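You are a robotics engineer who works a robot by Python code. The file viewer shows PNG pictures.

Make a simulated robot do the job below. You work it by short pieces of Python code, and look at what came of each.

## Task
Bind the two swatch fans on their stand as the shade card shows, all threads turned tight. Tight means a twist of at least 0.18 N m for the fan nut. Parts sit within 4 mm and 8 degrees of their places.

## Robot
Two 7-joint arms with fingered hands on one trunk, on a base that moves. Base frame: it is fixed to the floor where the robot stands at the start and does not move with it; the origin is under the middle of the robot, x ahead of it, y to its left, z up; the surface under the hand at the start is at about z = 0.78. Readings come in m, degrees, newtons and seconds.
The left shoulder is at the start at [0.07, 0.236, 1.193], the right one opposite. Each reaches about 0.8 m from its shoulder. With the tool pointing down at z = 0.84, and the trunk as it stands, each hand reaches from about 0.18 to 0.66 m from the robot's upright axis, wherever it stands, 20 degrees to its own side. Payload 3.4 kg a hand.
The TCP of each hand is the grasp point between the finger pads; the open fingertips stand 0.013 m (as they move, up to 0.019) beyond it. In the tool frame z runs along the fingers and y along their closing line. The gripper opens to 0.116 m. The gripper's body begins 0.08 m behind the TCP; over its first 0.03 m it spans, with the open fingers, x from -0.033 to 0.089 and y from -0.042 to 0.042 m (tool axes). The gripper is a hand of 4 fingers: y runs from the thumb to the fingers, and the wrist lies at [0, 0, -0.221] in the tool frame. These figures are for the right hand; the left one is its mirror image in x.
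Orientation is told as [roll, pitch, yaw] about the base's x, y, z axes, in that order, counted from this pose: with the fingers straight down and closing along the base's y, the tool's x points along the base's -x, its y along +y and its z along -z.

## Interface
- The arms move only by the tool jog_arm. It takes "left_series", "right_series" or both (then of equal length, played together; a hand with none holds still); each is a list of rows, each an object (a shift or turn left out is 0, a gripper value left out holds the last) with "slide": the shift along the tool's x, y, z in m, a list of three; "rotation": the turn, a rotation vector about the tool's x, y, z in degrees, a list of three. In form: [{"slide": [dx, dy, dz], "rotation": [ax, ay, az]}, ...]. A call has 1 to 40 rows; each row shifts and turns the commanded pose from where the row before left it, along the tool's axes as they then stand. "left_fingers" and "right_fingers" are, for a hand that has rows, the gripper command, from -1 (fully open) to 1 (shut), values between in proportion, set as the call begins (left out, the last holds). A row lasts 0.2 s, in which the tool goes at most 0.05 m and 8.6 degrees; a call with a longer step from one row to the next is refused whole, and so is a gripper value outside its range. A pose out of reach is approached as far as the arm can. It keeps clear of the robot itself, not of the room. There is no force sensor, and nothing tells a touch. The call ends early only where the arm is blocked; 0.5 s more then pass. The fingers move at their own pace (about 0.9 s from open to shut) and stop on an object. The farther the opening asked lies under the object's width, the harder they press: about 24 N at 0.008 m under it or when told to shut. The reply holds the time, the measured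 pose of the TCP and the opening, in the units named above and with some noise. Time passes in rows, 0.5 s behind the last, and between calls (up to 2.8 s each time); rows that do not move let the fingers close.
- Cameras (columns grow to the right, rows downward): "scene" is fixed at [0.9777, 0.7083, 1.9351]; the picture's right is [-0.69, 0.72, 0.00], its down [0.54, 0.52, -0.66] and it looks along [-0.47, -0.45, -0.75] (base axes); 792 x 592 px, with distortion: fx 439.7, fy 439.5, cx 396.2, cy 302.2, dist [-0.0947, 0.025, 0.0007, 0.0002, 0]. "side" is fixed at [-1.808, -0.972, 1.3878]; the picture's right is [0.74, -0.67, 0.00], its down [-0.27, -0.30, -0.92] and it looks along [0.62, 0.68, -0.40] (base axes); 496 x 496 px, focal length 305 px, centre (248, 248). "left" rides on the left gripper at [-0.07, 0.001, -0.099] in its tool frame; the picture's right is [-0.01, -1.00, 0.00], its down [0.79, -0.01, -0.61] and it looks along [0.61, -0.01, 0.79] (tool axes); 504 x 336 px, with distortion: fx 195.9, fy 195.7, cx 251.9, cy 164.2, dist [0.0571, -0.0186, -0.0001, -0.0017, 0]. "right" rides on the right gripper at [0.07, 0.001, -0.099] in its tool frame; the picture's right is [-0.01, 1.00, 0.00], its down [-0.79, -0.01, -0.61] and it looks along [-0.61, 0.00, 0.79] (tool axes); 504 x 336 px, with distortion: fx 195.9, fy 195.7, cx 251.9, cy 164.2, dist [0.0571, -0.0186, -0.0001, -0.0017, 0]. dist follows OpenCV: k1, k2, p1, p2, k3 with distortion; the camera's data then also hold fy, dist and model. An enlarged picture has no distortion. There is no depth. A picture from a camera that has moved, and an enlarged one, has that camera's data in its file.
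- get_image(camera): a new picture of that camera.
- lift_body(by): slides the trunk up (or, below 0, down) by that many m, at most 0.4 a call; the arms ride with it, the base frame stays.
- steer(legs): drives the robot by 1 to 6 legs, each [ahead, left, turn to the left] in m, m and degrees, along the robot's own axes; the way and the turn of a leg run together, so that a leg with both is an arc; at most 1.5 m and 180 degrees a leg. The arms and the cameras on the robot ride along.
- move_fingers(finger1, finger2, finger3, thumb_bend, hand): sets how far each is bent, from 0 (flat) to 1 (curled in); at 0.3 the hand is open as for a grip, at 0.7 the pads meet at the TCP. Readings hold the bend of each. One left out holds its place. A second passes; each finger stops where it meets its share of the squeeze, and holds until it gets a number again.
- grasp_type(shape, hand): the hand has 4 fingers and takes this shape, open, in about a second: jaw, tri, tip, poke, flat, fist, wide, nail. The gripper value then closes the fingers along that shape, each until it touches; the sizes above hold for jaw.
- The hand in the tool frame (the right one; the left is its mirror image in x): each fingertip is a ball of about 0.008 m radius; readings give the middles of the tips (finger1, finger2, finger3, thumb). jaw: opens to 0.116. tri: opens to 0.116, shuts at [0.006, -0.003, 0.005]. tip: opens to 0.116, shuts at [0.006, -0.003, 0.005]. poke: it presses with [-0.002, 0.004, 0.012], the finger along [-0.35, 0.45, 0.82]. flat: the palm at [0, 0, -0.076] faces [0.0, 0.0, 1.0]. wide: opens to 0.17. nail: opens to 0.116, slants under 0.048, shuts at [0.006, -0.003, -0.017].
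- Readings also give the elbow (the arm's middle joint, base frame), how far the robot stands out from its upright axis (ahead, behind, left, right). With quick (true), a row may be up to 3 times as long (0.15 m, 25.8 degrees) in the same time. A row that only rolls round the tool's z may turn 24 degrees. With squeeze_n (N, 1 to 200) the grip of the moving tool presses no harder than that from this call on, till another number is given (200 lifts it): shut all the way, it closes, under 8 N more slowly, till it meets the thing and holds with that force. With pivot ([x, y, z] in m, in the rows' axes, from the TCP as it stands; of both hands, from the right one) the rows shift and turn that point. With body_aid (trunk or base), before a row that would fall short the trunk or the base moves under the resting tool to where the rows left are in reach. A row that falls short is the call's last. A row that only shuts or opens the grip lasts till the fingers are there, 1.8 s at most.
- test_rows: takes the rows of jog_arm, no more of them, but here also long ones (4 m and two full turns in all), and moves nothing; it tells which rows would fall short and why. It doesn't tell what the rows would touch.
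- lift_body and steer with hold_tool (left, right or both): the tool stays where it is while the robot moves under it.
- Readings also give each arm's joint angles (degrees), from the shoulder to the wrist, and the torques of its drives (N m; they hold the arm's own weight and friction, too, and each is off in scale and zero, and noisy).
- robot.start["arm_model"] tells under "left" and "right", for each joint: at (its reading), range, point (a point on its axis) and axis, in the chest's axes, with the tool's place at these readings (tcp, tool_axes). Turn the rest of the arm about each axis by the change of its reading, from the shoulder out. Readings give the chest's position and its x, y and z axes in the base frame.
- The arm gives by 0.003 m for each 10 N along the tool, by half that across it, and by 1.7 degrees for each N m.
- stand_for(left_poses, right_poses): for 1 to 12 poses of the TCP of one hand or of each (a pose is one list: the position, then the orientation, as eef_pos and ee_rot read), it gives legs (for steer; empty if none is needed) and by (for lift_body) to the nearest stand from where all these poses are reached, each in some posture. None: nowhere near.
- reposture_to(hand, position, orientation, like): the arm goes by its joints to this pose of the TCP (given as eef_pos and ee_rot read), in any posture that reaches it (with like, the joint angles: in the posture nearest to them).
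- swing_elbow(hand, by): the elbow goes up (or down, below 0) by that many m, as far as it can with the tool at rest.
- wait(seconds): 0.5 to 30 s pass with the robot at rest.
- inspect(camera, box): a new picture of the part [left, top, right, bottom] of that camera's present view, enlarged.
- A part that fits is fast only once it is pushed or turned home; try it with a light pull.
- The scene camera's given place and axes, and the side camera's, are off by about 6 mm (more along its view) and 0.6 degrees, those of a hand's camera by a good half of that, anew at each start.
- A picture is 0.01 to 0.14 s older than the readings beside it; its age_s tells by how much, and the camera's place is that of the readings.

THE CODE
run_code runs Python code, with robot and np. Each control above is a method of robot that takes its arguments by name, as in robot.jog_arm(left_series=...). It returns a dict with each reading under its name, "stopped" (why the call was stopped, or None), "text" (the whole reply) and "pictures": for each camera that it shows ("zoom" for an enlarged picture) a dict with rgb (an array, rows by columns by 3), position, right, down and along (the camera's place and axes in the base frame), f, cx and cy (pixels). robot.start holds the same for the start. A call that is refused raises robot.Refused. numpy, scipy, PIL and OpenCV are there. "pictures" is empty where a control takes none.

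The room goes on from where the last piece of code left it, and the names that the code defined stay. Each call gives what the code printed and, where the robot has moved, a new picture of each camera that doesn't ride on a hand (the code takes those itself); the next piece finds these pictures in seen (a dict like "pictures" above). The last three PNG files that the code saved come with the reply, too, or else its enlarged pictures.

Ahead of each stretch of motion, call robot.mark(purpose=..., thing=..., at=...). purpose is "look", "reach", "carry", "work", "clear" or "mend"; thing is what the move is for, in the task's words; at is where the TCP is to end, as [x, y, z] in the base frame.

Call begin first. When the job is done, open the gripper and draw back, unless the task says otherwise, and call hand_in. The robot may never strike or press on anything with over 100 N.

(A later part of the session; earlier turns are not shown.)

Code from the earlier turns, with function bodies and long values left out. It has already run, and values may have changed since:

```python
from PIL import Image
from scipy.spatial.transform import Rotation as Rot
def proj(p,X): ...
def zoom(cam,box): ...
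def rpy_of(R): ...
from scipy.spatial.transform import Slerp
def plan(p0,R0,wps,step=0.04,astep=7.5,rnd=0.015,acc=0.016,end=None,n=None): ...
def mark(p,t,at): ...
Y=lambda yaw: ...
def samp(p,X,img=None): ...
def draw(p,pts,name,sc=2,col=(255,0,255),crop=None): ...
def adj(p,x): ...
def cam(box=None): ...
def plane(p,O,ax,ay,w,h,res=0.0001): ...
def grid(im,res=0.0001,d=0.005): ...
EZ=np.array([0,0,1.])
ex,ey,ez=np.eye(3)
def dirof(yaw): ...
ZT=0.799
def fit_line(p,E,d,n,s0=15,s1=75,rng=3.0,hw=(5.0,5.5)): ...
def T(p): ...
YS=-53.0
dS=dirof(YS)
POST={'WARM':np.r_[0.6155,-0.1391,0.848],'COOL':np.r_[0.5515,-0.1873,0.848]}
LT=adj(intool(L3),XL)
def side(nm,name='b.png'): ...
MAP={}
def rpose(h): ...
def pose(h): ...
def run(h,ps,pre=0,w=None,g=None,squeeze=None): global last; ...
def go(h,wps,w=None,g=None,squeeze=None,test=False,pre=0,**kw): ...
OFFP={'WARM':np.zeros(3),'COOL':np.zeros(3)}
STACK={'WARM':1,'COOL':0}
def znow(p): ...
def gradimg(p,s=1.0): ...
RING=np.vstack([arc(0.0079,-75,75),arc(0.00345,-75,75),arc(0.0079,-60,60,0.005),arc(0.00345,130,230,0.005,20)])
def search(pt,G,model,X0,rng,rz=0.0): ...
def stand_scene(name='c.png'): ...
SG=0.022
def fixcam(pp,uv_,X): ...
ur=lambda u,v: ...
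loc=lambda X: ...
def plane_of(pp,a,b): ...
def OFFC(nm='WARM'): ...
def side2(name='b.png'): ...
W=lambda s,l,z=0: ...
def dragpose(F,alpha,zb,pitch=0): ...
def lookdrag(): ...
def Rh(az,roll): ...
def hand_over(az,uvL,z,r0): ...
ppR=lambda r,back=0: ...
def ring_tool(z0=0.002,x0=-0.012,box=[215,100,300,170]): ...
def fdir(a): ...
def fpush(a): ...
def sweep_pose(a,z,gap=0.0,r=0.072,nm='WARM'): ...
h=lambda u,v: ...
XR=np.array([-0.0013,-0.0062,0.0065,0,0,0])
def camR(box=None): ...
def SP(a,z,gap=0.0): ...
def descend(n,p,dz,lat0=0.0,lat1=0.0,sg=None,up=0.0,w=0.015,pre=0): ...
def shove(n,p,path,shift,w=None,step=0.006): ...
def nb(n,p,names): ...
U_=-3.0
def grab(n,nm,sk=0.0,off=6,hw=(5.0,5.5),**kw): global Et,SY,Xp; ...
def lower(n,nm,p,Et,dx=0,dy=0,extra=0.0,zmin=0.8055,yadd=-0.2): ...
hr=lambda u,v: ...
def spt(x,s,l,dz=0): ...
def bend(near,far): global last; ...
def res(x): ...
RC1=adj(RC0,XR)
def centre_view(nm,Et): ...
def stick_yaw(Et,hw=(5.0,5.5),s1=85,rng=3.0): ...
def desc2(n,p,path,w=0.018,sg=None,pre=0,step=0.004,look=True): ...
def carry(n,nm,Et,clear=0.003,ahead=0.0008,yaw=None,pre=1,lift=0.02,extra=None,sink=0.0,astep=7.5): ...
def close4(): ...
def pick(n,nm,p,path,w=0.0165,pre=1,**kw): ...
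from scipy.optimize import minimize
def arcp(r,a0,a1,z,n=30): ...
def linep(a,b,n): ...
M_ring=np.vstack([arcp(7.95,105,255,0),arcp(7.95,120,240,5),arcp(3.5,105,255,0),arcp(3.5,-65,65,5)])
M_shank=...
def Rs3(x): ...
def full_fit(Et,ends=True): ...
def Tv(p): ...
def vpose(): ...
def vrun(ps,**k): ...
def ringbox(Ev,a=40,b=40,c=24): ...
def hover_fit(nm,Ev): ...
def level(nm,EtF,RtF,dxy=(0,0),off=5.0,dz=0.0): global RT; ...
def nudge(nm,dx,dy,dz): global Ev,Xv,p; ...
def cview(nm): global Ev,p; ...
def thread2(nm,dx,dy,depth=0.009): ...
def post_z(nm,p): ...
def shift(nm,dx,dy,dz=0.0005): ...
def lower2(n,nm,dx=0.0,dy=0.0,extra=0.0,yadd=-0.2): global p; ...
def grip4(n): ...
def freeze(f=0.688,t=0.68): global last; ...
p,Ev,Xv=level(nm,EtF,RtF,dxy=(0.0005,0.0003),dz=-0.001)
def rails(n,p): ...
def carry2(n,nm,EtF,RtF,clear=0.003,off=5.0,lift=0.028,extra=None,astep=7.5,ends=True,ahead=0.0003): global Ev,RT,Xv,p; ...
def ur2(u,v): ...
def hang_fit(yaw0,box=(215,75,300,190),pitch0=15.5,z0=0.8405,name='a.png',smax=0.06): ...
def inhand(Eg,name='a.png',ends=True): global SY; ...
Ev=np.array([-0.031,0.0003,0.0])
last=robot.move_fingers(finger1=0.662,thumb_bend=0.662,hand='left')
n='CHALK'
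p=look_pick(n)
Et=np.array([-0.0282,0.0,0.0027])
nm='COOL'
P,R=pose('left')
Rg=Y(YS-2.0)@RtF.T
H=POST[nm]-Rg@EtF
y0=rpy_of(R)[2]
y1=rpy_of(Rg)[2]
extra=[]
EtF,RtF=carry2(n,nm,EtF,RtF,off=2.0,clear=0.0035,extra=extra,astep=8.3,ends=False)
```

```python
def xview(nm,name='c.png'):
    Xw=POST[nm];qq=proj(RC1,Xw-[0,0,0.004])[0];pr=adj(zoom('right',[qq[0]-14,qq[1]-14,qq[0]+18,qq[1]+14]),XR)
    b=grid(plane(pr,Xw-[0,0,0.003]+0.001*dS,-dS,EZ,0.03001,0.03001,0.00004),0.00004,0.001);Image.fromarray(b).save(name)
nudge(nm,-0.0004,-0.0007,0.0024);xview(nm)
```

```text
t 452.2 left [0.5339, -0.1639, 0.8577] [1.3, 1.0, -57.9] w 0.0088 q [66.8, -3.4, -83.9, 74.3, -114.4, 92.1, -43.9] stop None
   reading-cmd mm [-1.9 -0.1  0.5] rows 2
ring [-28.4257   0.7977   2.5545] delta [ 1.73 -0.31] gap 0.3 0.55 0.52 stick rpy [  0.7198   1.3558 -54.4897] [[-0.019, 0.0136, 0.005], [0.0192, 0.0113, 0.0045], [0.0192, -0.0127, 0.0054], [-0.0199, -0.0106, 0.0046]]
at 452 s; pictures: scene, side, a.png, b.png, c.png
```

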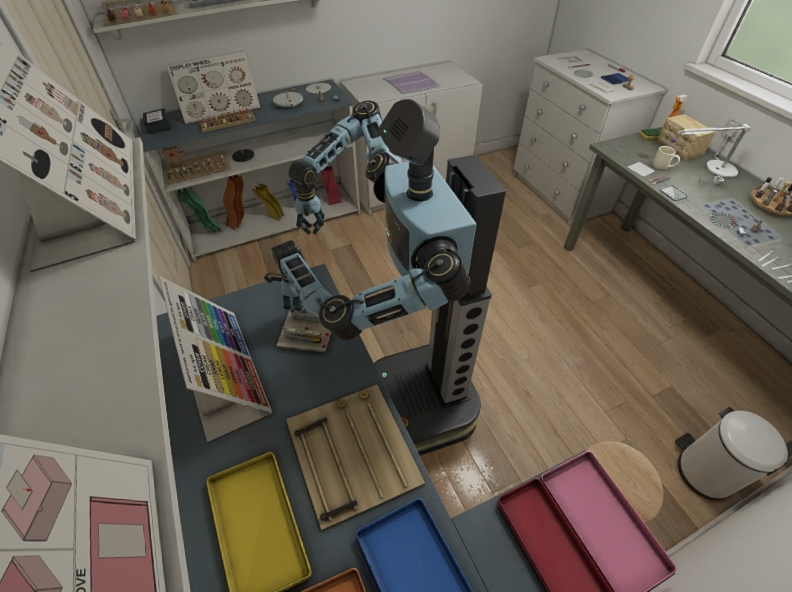

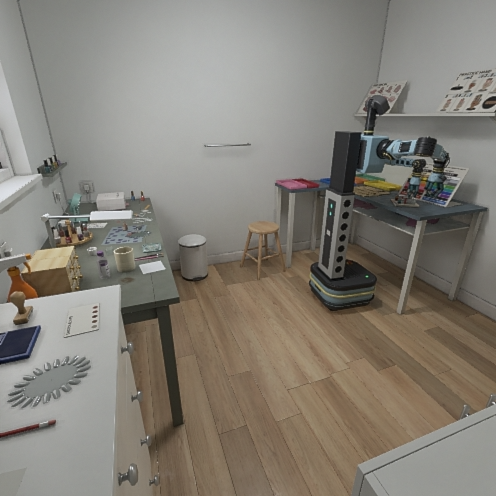

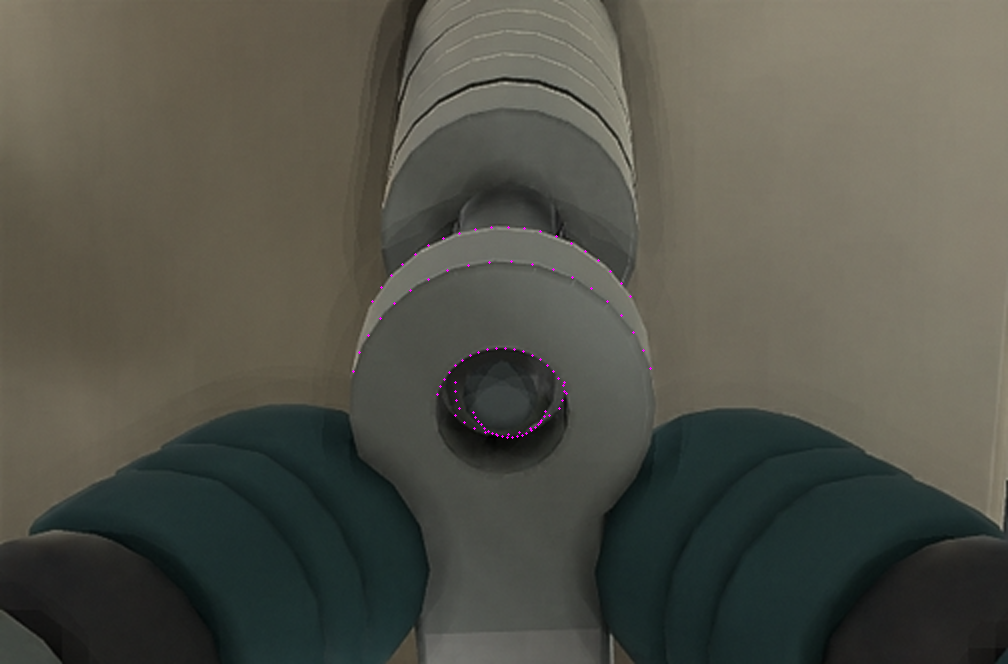

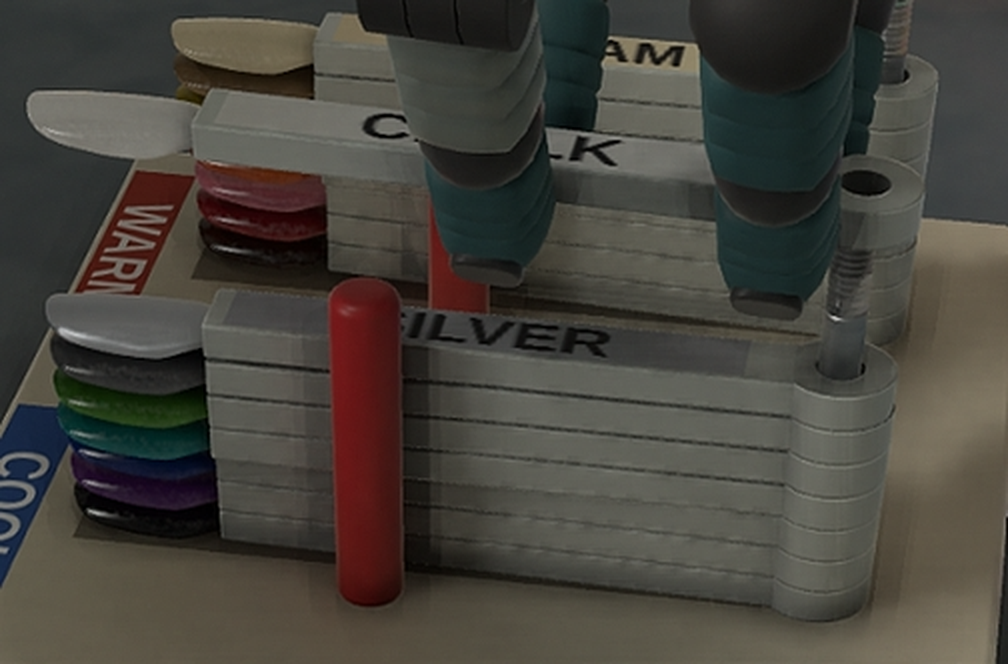

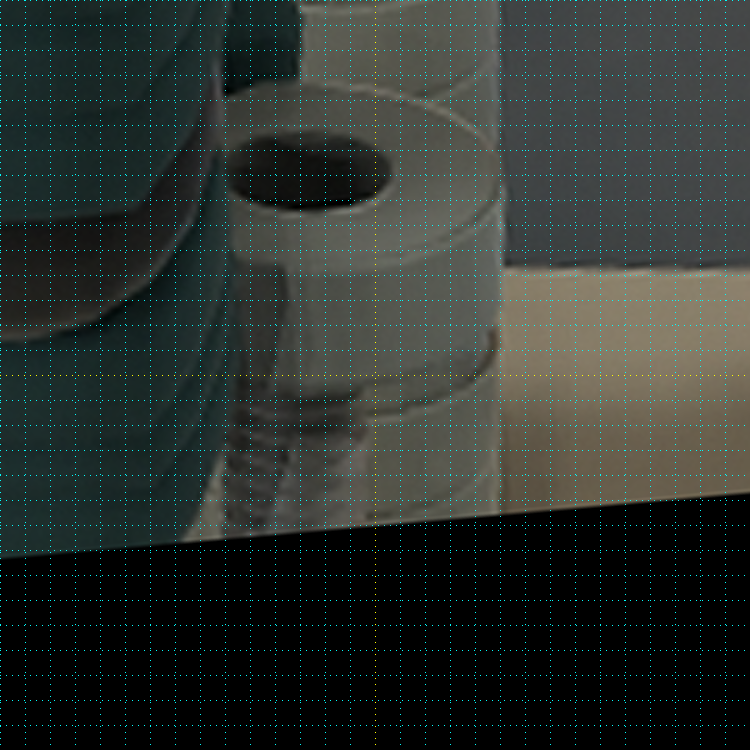

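```python
d=thread2(nm,0.0003,-0.0001,depth=0.0065)
```

```text
t 453.5 left [0.5324, -0.1641, 0.8496] [1.3, 1.0, -57.9] w 0.0083 q [66.2, -3.5, -84.5, 73.9, -114.8, 91.3, -44.0] stop None
   reading-cmd mm [-3.1 -0.5 -0.7] rows 5
ring moved [ 0.04 -1.91] post-ring [ 1.27 -0.83 -2.46] 0.22 0.26 [[-0.019, 0.0119, 0.0047], [0.0197, 0.0108, 0.0051], [0.019, -0.0119, 0.0054], [-0.0186, -0.0115, 0.0053]]
at 453 s; pictures: scene, side, a.png, b.png
```

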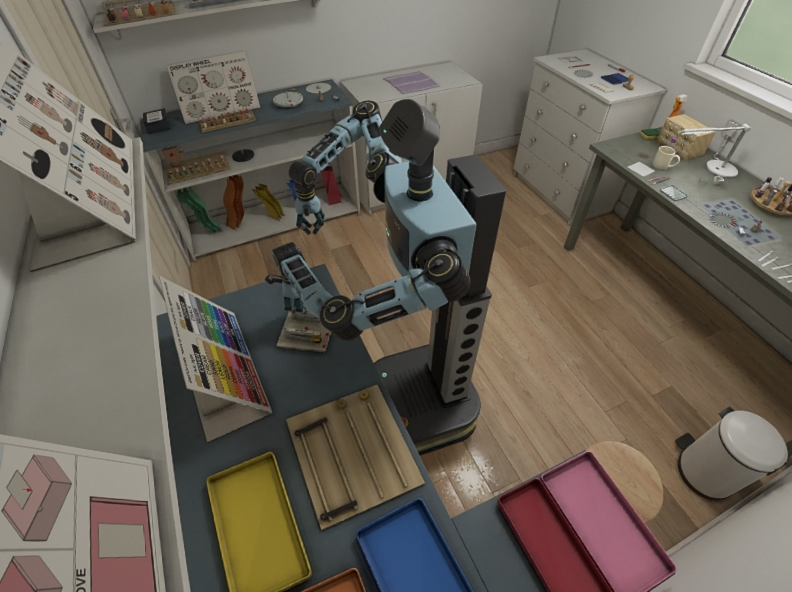

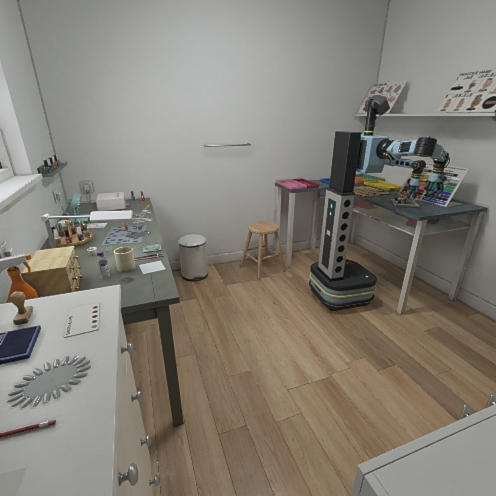

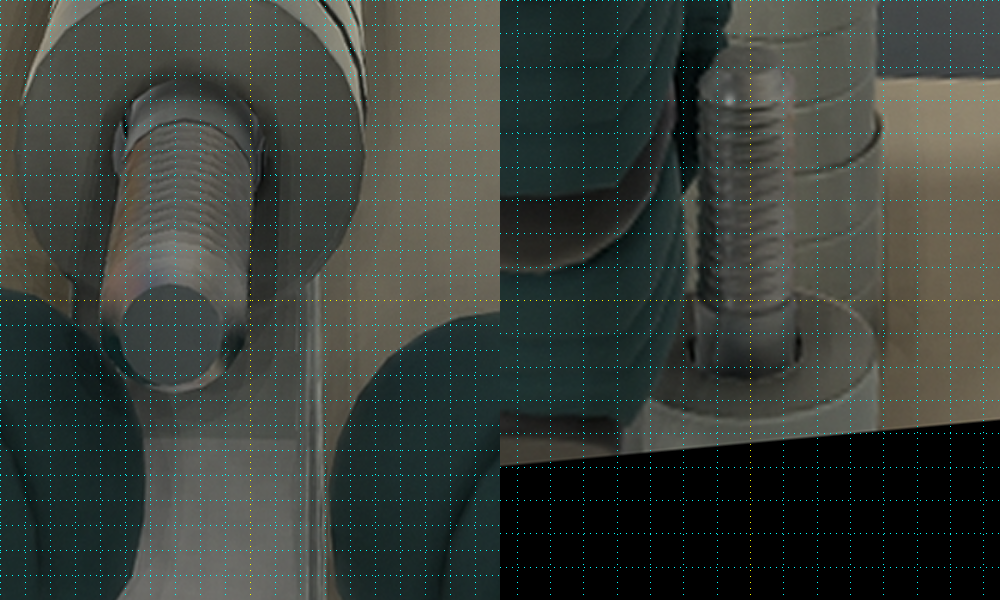

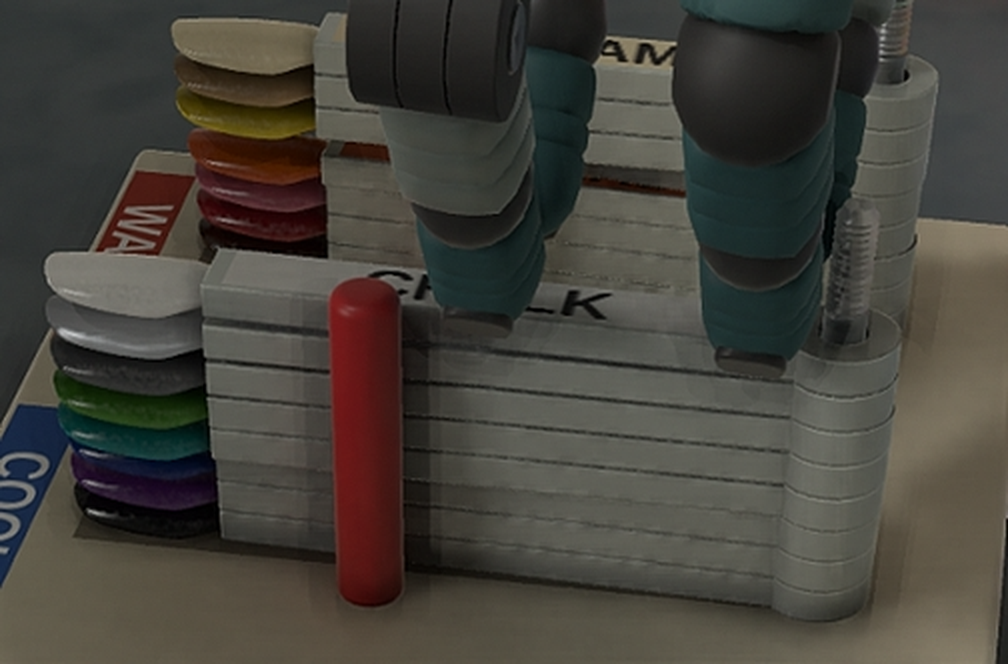

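```python
RT=np.eye(3);n='COVER1'
E,yaw=MAP[n];G=E+SG*dirof(yaw);G[2]=ZT+0.005;H=G+[0,0,0.014]
P,R=pose('left');U=P.copy();U[2]=0.878;m=H+(U-H)*0.12;m[2]=H[2]+0.03;k=U+(H-U)*0.2;k[2]=0.88
mark('reach','cover stick',G)
go('left',[(U,None),(k,Slerp([0,1],Rot.from_matrix([R,Y(yaw)]))(0.2).as_matrix()),(m,Y(yaw)),(H,None)],w=0.024,pre=0,step=0.046,rnd=0.006)
STACK['COOL']=8;side('COOL')
def look_dark(n,z=None):
    Pr,Rr=rpose('left');p=cam([205,60,310,190]);pt=T(p);G=gradimg(p)
    E0=Rr.T@(MAP[n][0]-Pr);E0[2]=znow(p)-ZT if z is None else z
    p1=cam([int(x) for x in ringbox(E0)]);E,s=search(T(p1),gradimg(p1),RING,E0,0.005)
    o,a,sc=fit_line(pt,E,ex,-ez,s0=14,s1=80,hw=(5.5,),rng=4.0)
    l=np.cross(-ez,ex);d=np.cos(a)*ex+np.sin(a)*l
    pts=np.array([E+o*l+s_*d+k*0.0055*l for s_ in np.arange(0.01,0.09,0.003) for k in(-1,1)])
    draw(pt,proj(pt,np.vstack([E+RING[::2],pts])),'a.png')
    O=E+0.03*d;O[2]=E[2]+0.005;Image.fromarray(grid(plane(pt,O,l,-d,0.06001,0.09001,0.0001),0.0001,0.005)).save('c.png')
    print('eye in tool',E*1000,round(s,2),'yaw in hand',round(np.degrees(a),2),'off',round(o*1000,2),round(sc,2));return E,np.degrees(a)
Ec,ac=look_dark(n)
```

```text
t 458.0 left [0.8756, 0.3731, 0.8197] [0.2, 0.4, -22.1] w 0.0231 q [55.3, 66.7, -68.3, 61.4, -96.8, 74.7, -91.4] stop None
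   reading-cmd mm [ 1.6 -1.9  1.7] rows 17
eye in tool [-20.8661   0.1799  20.2128] 0.62 yaw in hand -0.26 off 0.01 0.52
at 458 s; pictures: scene, side, b.png, a.png, c.png
```

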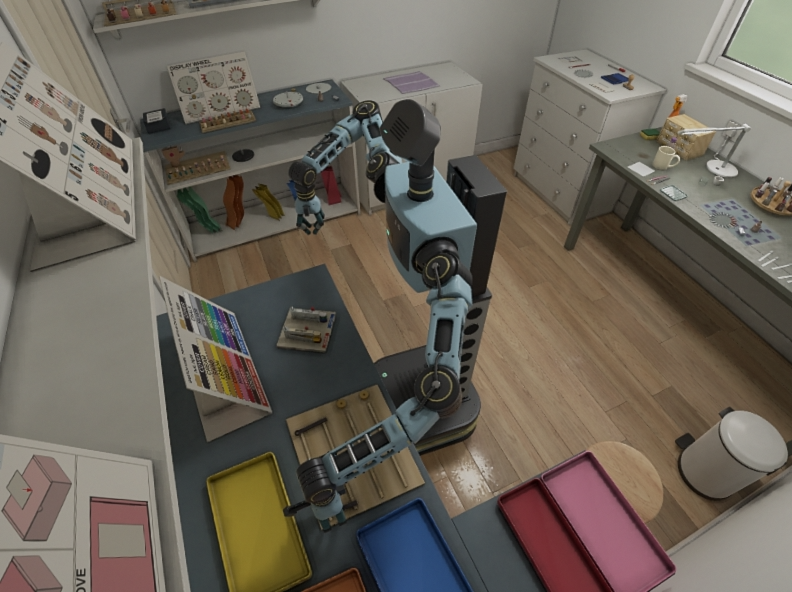

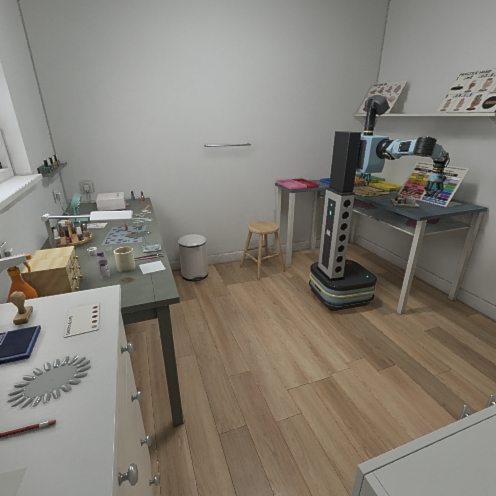

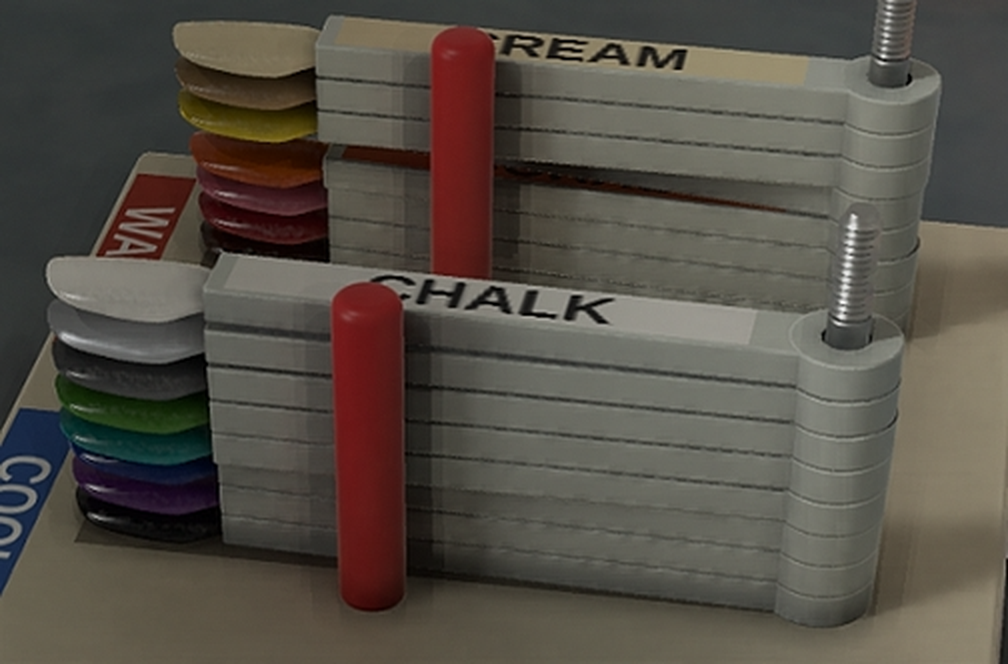

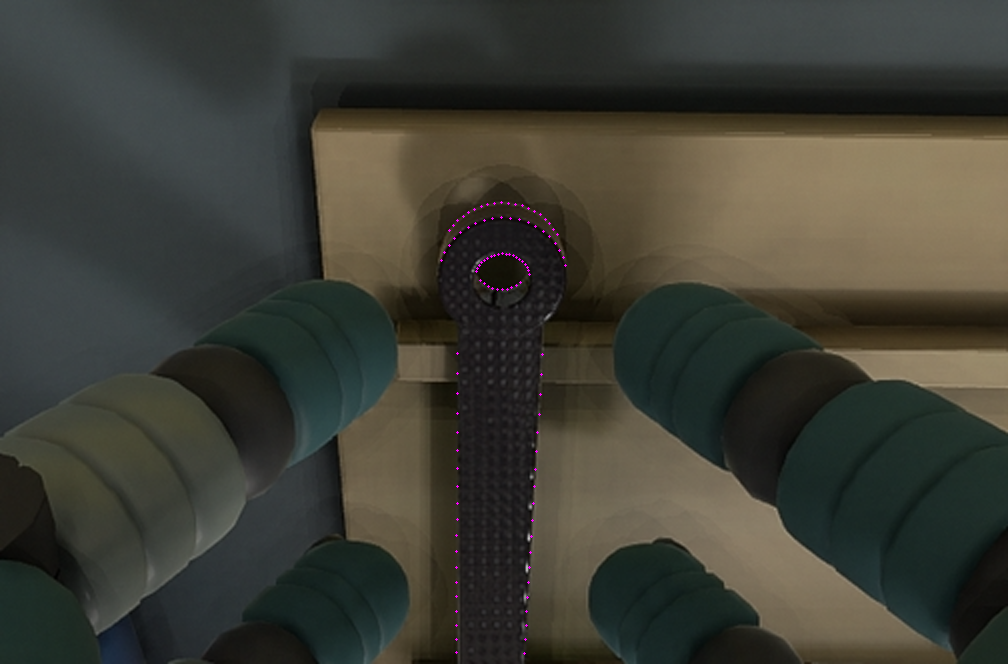

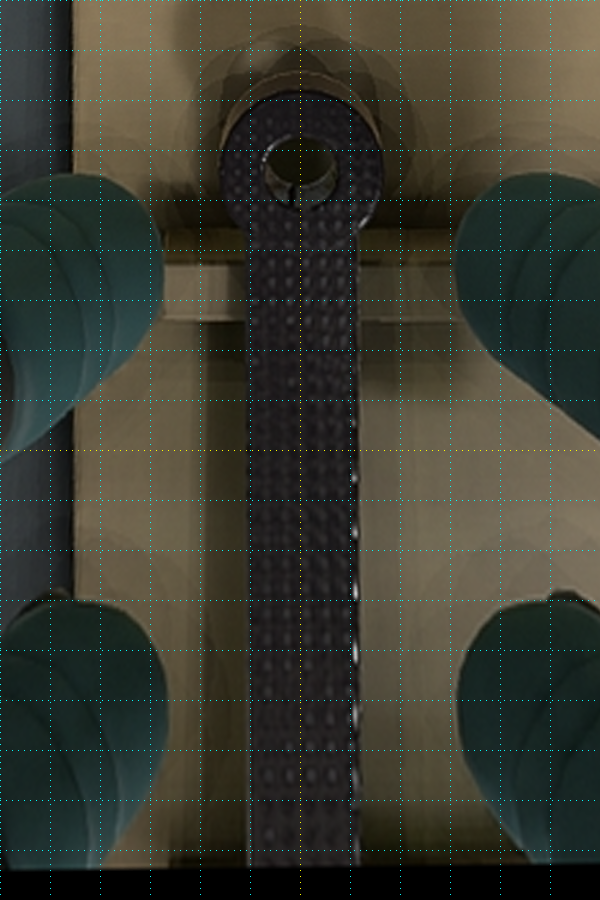

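```python
def desc_dark(Ec,ac,sg=0.022,zc=0.7997,w=0.021):
    P,R=pose('left');Rg=Y(rpy_of(R)[2]+ac);Ew=P+R@np.r_[Ec[:2],0];G=Ew-Rg@np.array([-sg,0,0]);G[2]=zc
    mark('reach','cover stick',G)
    go('left',[(G+[0,0,0.009],Rg),(G,Rg)],step=0.004,acc=0.006,rnd=0.0005,w=w,squeeze=12)
    p1=cam([228,92,288,136]);E,s=search(T(p1),gradimg(p1),RING,np.array([-sg,0,0.0028]),0.003,rz=0.002)
    pt=T(cam([165,75,350,200]));Image.fromarray(grid(plane(pt,np.array([0.0,0,0.005]),-ey,-ex,0.09,0.075,0.00015),0.00015,0.005)).save('c.png')
    print('eye',E*1000,round(s,2),'z',znow(p1),last['left_fingertips'],last['left_joint torques']);return E
Et=desc_dark(Ec,ac)
```

```text
t 459.2 left [0.8739, 0.373, 0.8016] [0.1, 0.3, -22.1] w 0.0201 q [53.7, 65.4, -68.6, 59.5, -96.6, 72.4, -92.2] stop None
   reading-cmd mm [ 0.8 -2.7  1.9] rows 5
eye [-23.3305   0.2809   1.7   ] 0.62 z 0.801197815377669 [[-0.0198, 0.0187, 0.0046], [0.0188, 0.0175, 0.0052], [0.0193, -0.0178, 0.0051], [-0.02, -0.0178, 0.0051]] [7.99, 4.96, 3.55, 0.15, 0.05, 0.08, 0.04]
at 459 s; pictures: scene, side, c.png
```

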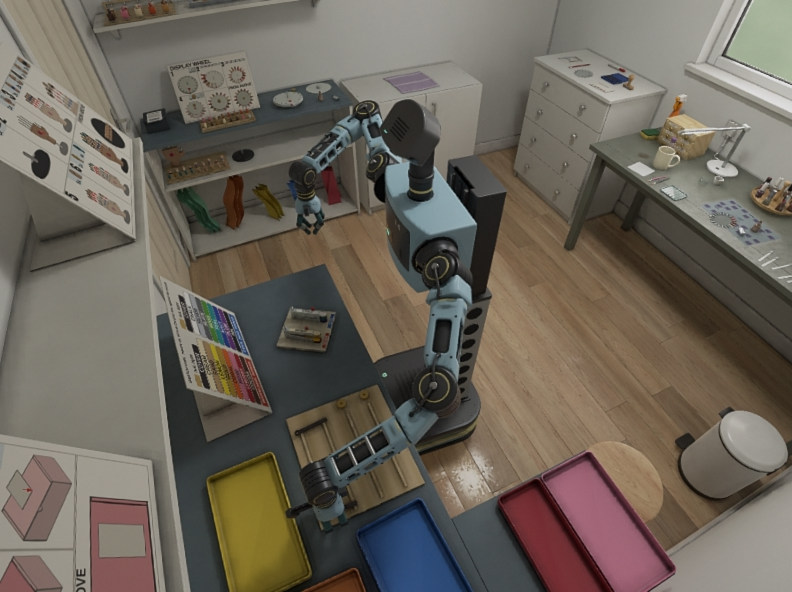

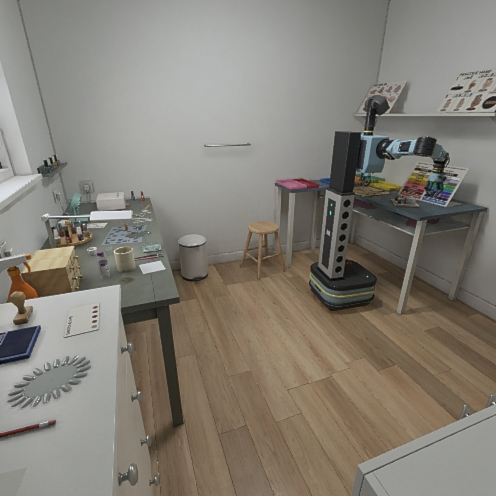

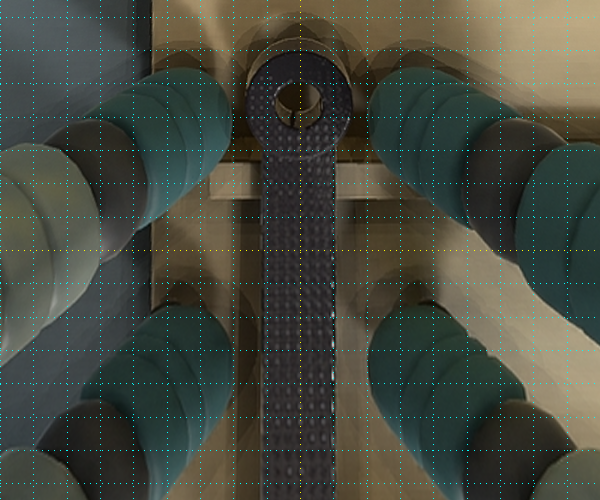

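```python
P,R=pose('left');mark('carry','cover stick',P+[0,0,0.006])
run('left',[(P,R)]*5+[(P+[0,0,0.006],R)],g=1.0,squeeze=6);print(last['left_fingertips']);freeze(0.686,0.68)
SY=0.0;Et=np.array([-0.024,0.001,0.0022])
EtF,RtF,xF=full_fit(Et,ends=False)
```

```text
t 461.0 left [0.8729, 0.3729, 0.8076] [0.2, 0.3, -22.2] w 0.0079 q [53.9, 66.4, -68.5, 61.0, -96.6, 73.0, -91.6] stop None
   reading-cmd mm [-0.2 -2.8  1.9] rows 6
[[-0.0192, 0.0128, 0.0045], [0.0184, 0.0118, 0.0058], [0.0189, -0.0131, 0.0053], [-0.0189, -0.0123, 0.0048]]
[0.64, 0.67, 0.67, 0.69] [[-0.0199, 0.0165, 0.0066], [0.0184, 0.0134, 0.0051], [0.0187, -0.0127, 0.0052], [-0.0189, -0.0106, 0.0054]] 0.011
-0.528 [-23.27   1.48   3.59  -0.65  -2.13 -10.17]
-0.521 [-23.48   1.23   3.82   0.21   0.6  -12.61]
-0.511 [-23.97   1.54   2.84  -0.68   0.45  -9.97]
-0.509 [-23.47   1.58   4.22   0.14   2.34  -9.58]
at 462 s; pictures: scene, side, a.png, c.png
```

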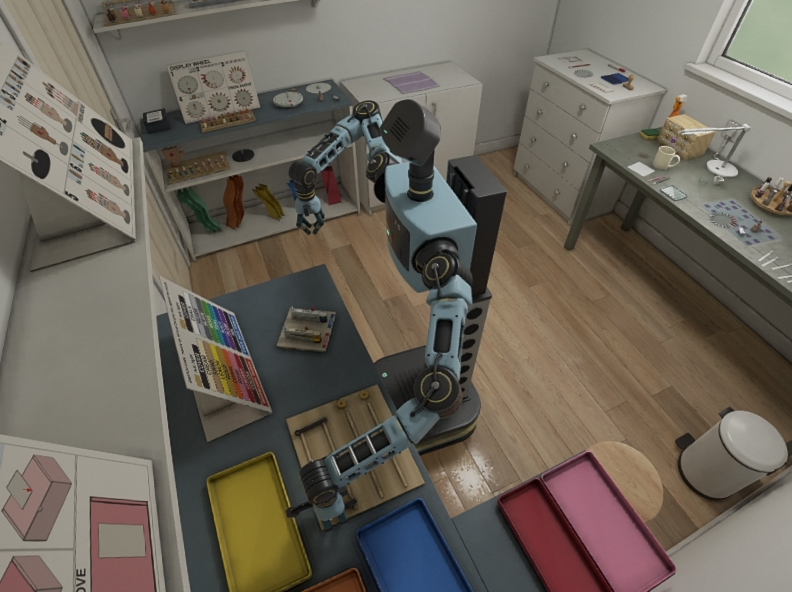

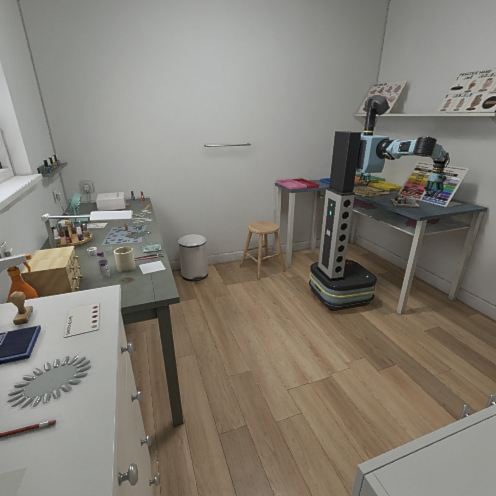

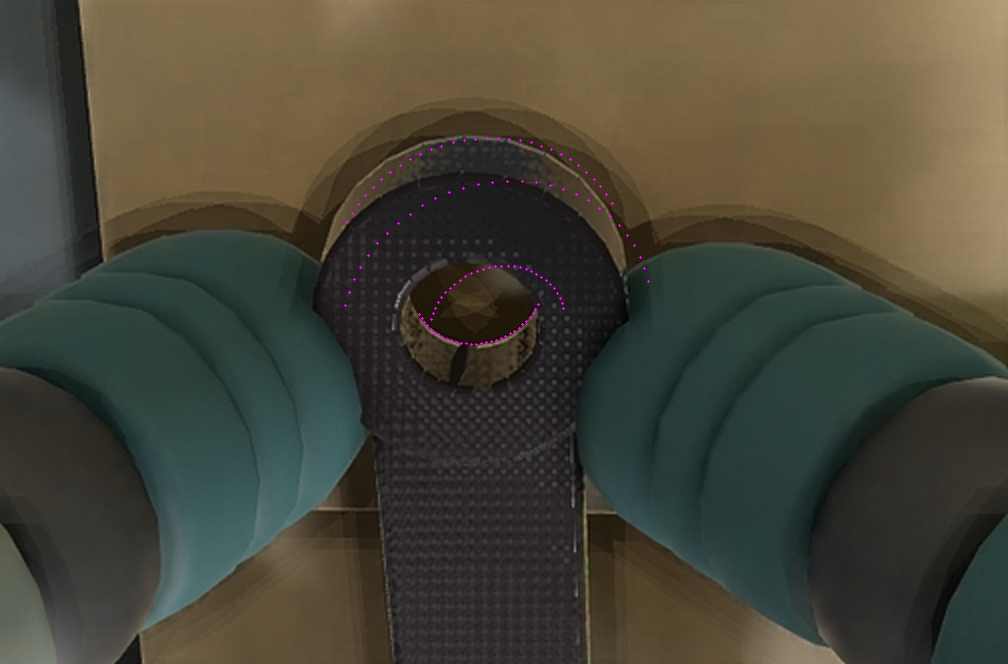

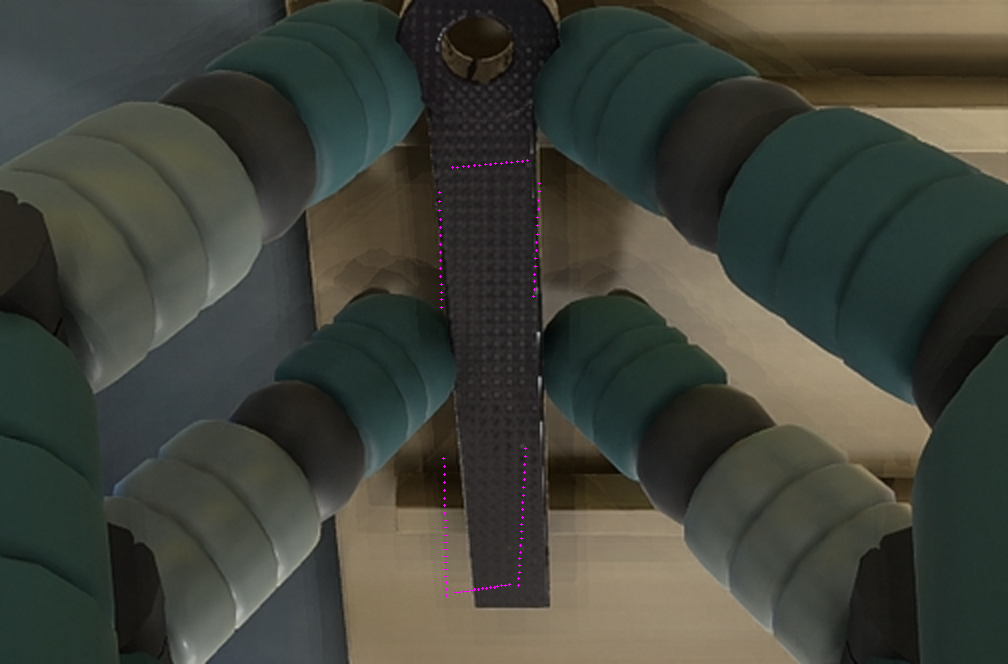

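```python
M_cov=np.array([[0.0897,y,0] for y in np.linspace(-0.004,0.004,16)])
def cov_fit(Et,yaw0):
    q=proj(LT,Et)[0];p1=T(cam([q[0]-40,q[1]-30,q[0]+40,q[1]+30]));p2=T(cam([215,115,300,230]))
    G1=gradimg(p1,1.3);G2=gradimg(p2,1.0)
    def sc(x):
        R=Rs3(x);E=x[:3]/1000
        return -(np.nan_to_num(samp(p1,E+M_ring@R.T,G1)).mean()+0.6*np.nan_to_num(samp(p2,E+M_shank@R.T,G2)).mean()+0.3*np.nan_to_num(samp(p2,E+M_cov@R.T,G2)).mean())+0.0005*x[5]**2
    best=[];rg=np.random.default_rng(1)
    for k in range(36):
        x0=np.r_[Et*1000,yaw0,-0.5,0]+rg.normal(size=6)*[.5,.6,.7,.8,.8,2]
        r=minimize(sc,x0,method='Nelder-Mead',options=dict(initial_simplex=np.vstack([x0,x0+np.diag([.3,.3,.6,.4,.8,2])]),xatol=0.01,fatol=1e-4,maxfev=600));best.append((r.fun,r.x))
    best.sort(key=lambda t:t[0])
    for f,x in best[:4]: print(round(f,3),np.round(x,2))
    x=best[0][1];R=Rs3(x);E=x[:3]/1000
    draw(p1,proj(p1,E+M_ring@R.T),'a.png');draw(p2,proj(p2,E+np.vstack([M_shank,M_cov])@R.T),'c.png');return E,R,x
EtF,RtF,xF=cov_fit(np.array([-0.0243,0.0031,0.0024]),-4.3)
```

```text
-1.086 [-23.68   2.87   3.05  -3.89  -1.37   2.29]
-1.086 [-23.68   2.87   3.05  -3.89  -1.37   2.28]
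-1.086 [-23.69   2.87   3.03  -3.89  -1.38   2.28]
-1.086 [-23.67   2.87   3.07  -3.89  -1.36   2.3 ]
at 462 s; pictures: a.png, c.png
```

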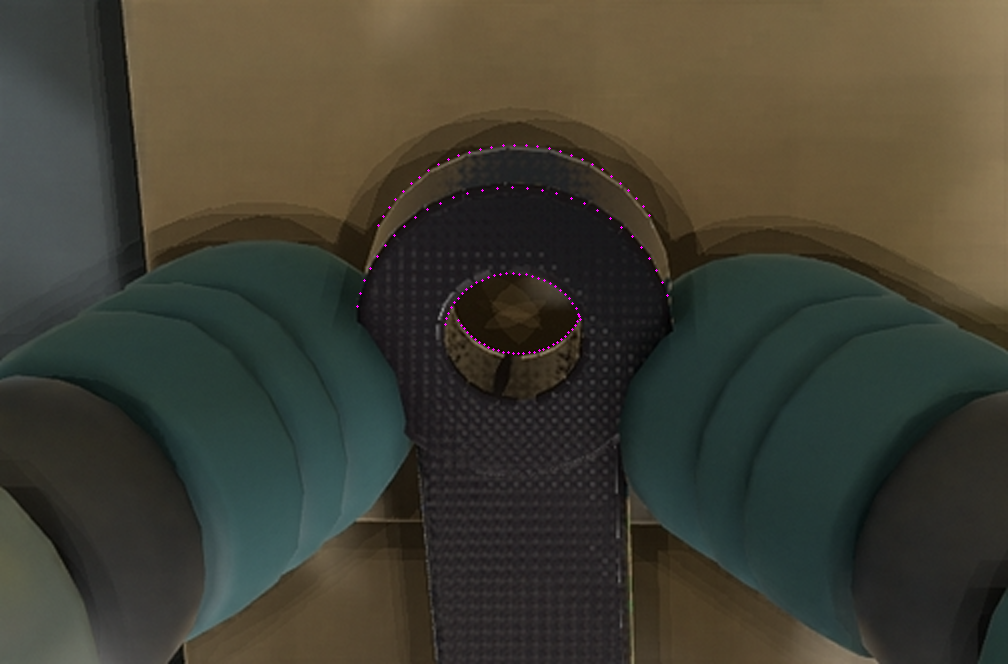

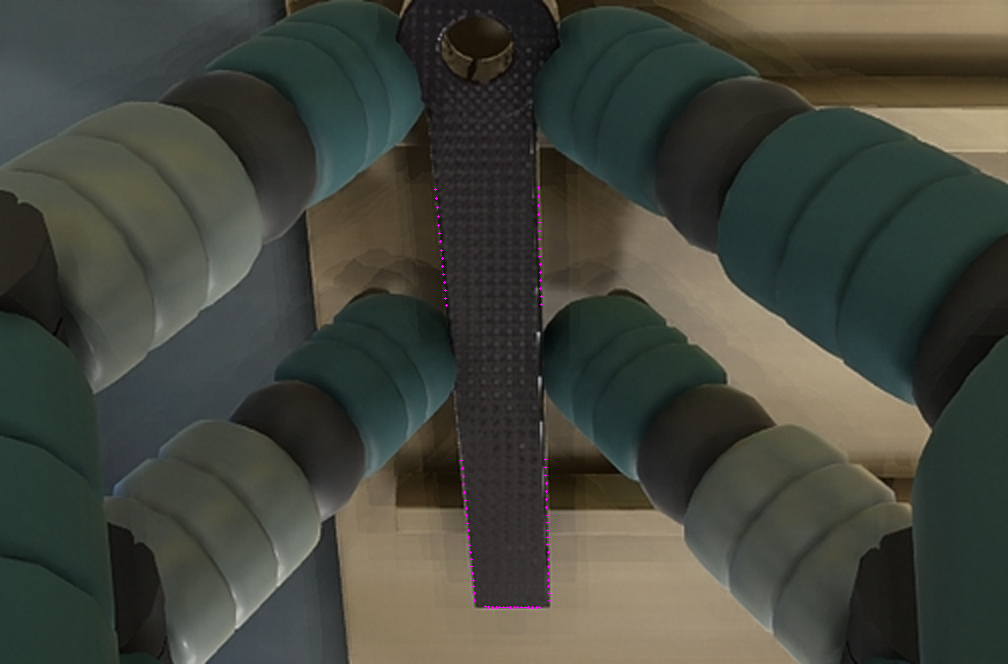

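```python
def carry3(nm,EtF,RtF,yaw0,clear=0.0035,off=2.0,lift=0.028,ahead=0.0003):
    global p,Ev,Xv,RT
    P,R=pose('left');Rg=Y(YS-off)@RtF.T
    H=POST[nm]+[0,0,0.005+clear]-ahead*dS-Rg@EtF+OFFP[nm];zc=H[2]+0.02
    a=P+[0,0,lift];b=P+(H-P)*0.3;b[2]=zc;c=H.copy();c[2]=zc-0.002
    mark('carry','cover stick',H)
    ps=plan(P,R,[(a,None),(b,Slerp([0,1],Rot.from_matrix([R,Rg]))(0.3).as_matrix()),(c,Rg)],step=0.046,acc=0.014,end=0.010,rnd=0.008)
    ps+=[(c+(H-c)*t,Rg) for t in(0.3,0.65,0.9,1.0)]
    run('left',ps)
    E2,R2,x2=cov_fit(EtF,yaw0);RT=R2.copy()
    p,Ev,Xv=hover_fit(nm,RT.T@E2)
    P,R=vpose();print('cmd offset',(P+R@Ev-POST[nm])*1000,'OFFP',OFFP[nm]*1000);return E2,R2
nm='COOL';OFFP[nm][:2]=[0.0018,0.0020]
EtF,RtF=carry3(nm,EtF,RtF,xF[3])
```

```text
t 467.2 left [0.5357, -0.1696, 0.86] [2.2, 1.8, -59.2] w 0.0104 q [66.7, -5.3, -83.5, 71.4, -115.1, 93.1, -46.2] stop None
   reading-cmd mm [-2.9 -2.4 -0. ] rows 22
-1.126 [-24.9    3.52   2.66  -4.79  -1.97   2.95]
-1.126 [-24.9    3.52   2.67  -4.8   -1.97   2.97]
-1.126 [-24.88   3.52   2.68  -4.8   -1.98   3.04]
-1.124 [-24.92   3.5    2.63  -4.76  -2.01   3.25]
ring [-25.1147   1.5752   3.3343] delta [2.11 0.26] gap 1.8 0.59 0.88 stick rpy [ -0.7661  -0.1075 -54.3801] [[-0.0199, 0.0165, 0.0066], [0.0197, 0.012, 0.0048], [0.0187, -0.0127, 0.0052], [-0.0193, -0.0087, 0.0041]]
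cmd offset [3.2198 0.9569 8.8815] OFFP [1.8 2.  0. ]
at 467 s; pictures: scene, side, c.png, a.png, b.png
```

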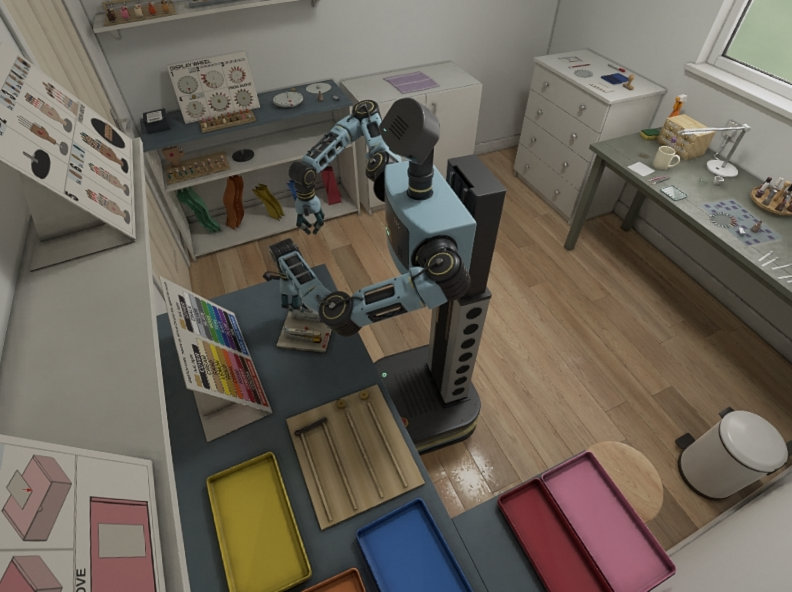

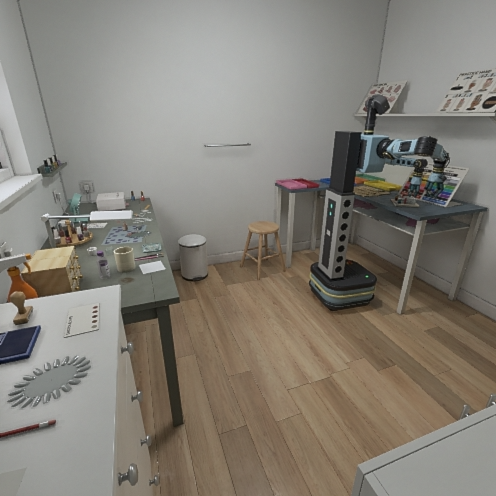

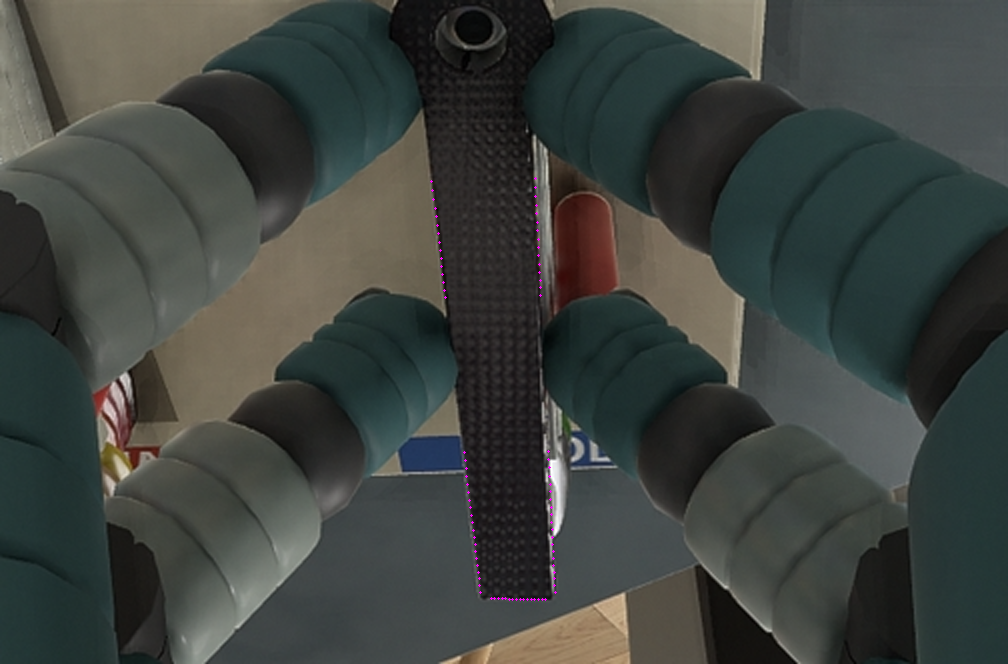

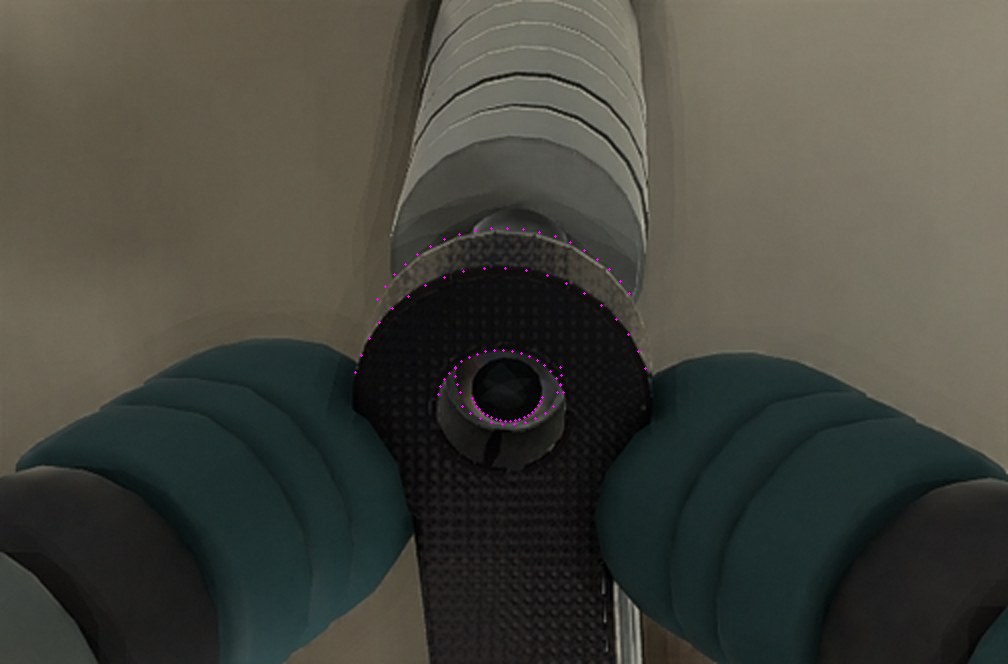

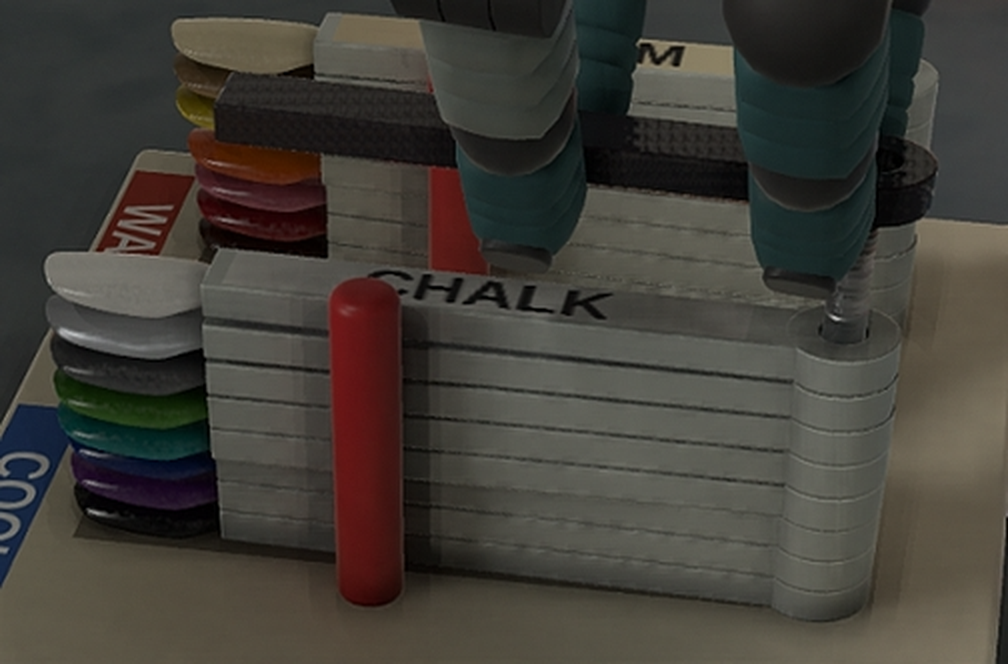

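```python
nudge(nm,0.0015,-0.0004,0.0013)
```

```text
t 467.8 left [0.535, -0.1669, 0.8595] [2.2, 1.8, -59.2] w 0.0104 q [66.6, -5.0, -83.6, 72.0, -115.2, 93.1, -45.9] stop None
   reading-cmd mm [-2.4 -0.7  0.8] rows 2
ring [-25.1047   1.5852   3.3343] delta [ 0.19 -0.12] gap 1.3 0.52 0.64 stick rpy [ -0.7661  -0.1075 -54.3801] [[-0.0199, 0.0165, 0.0066], [0.0197, 0.012, 0.0048], [0.0187, -0.0127, 0.0052], [-0.0193, -0.0087, 0.0041]]
at 468 s; pictures: scene, side, a.png, b.png
```

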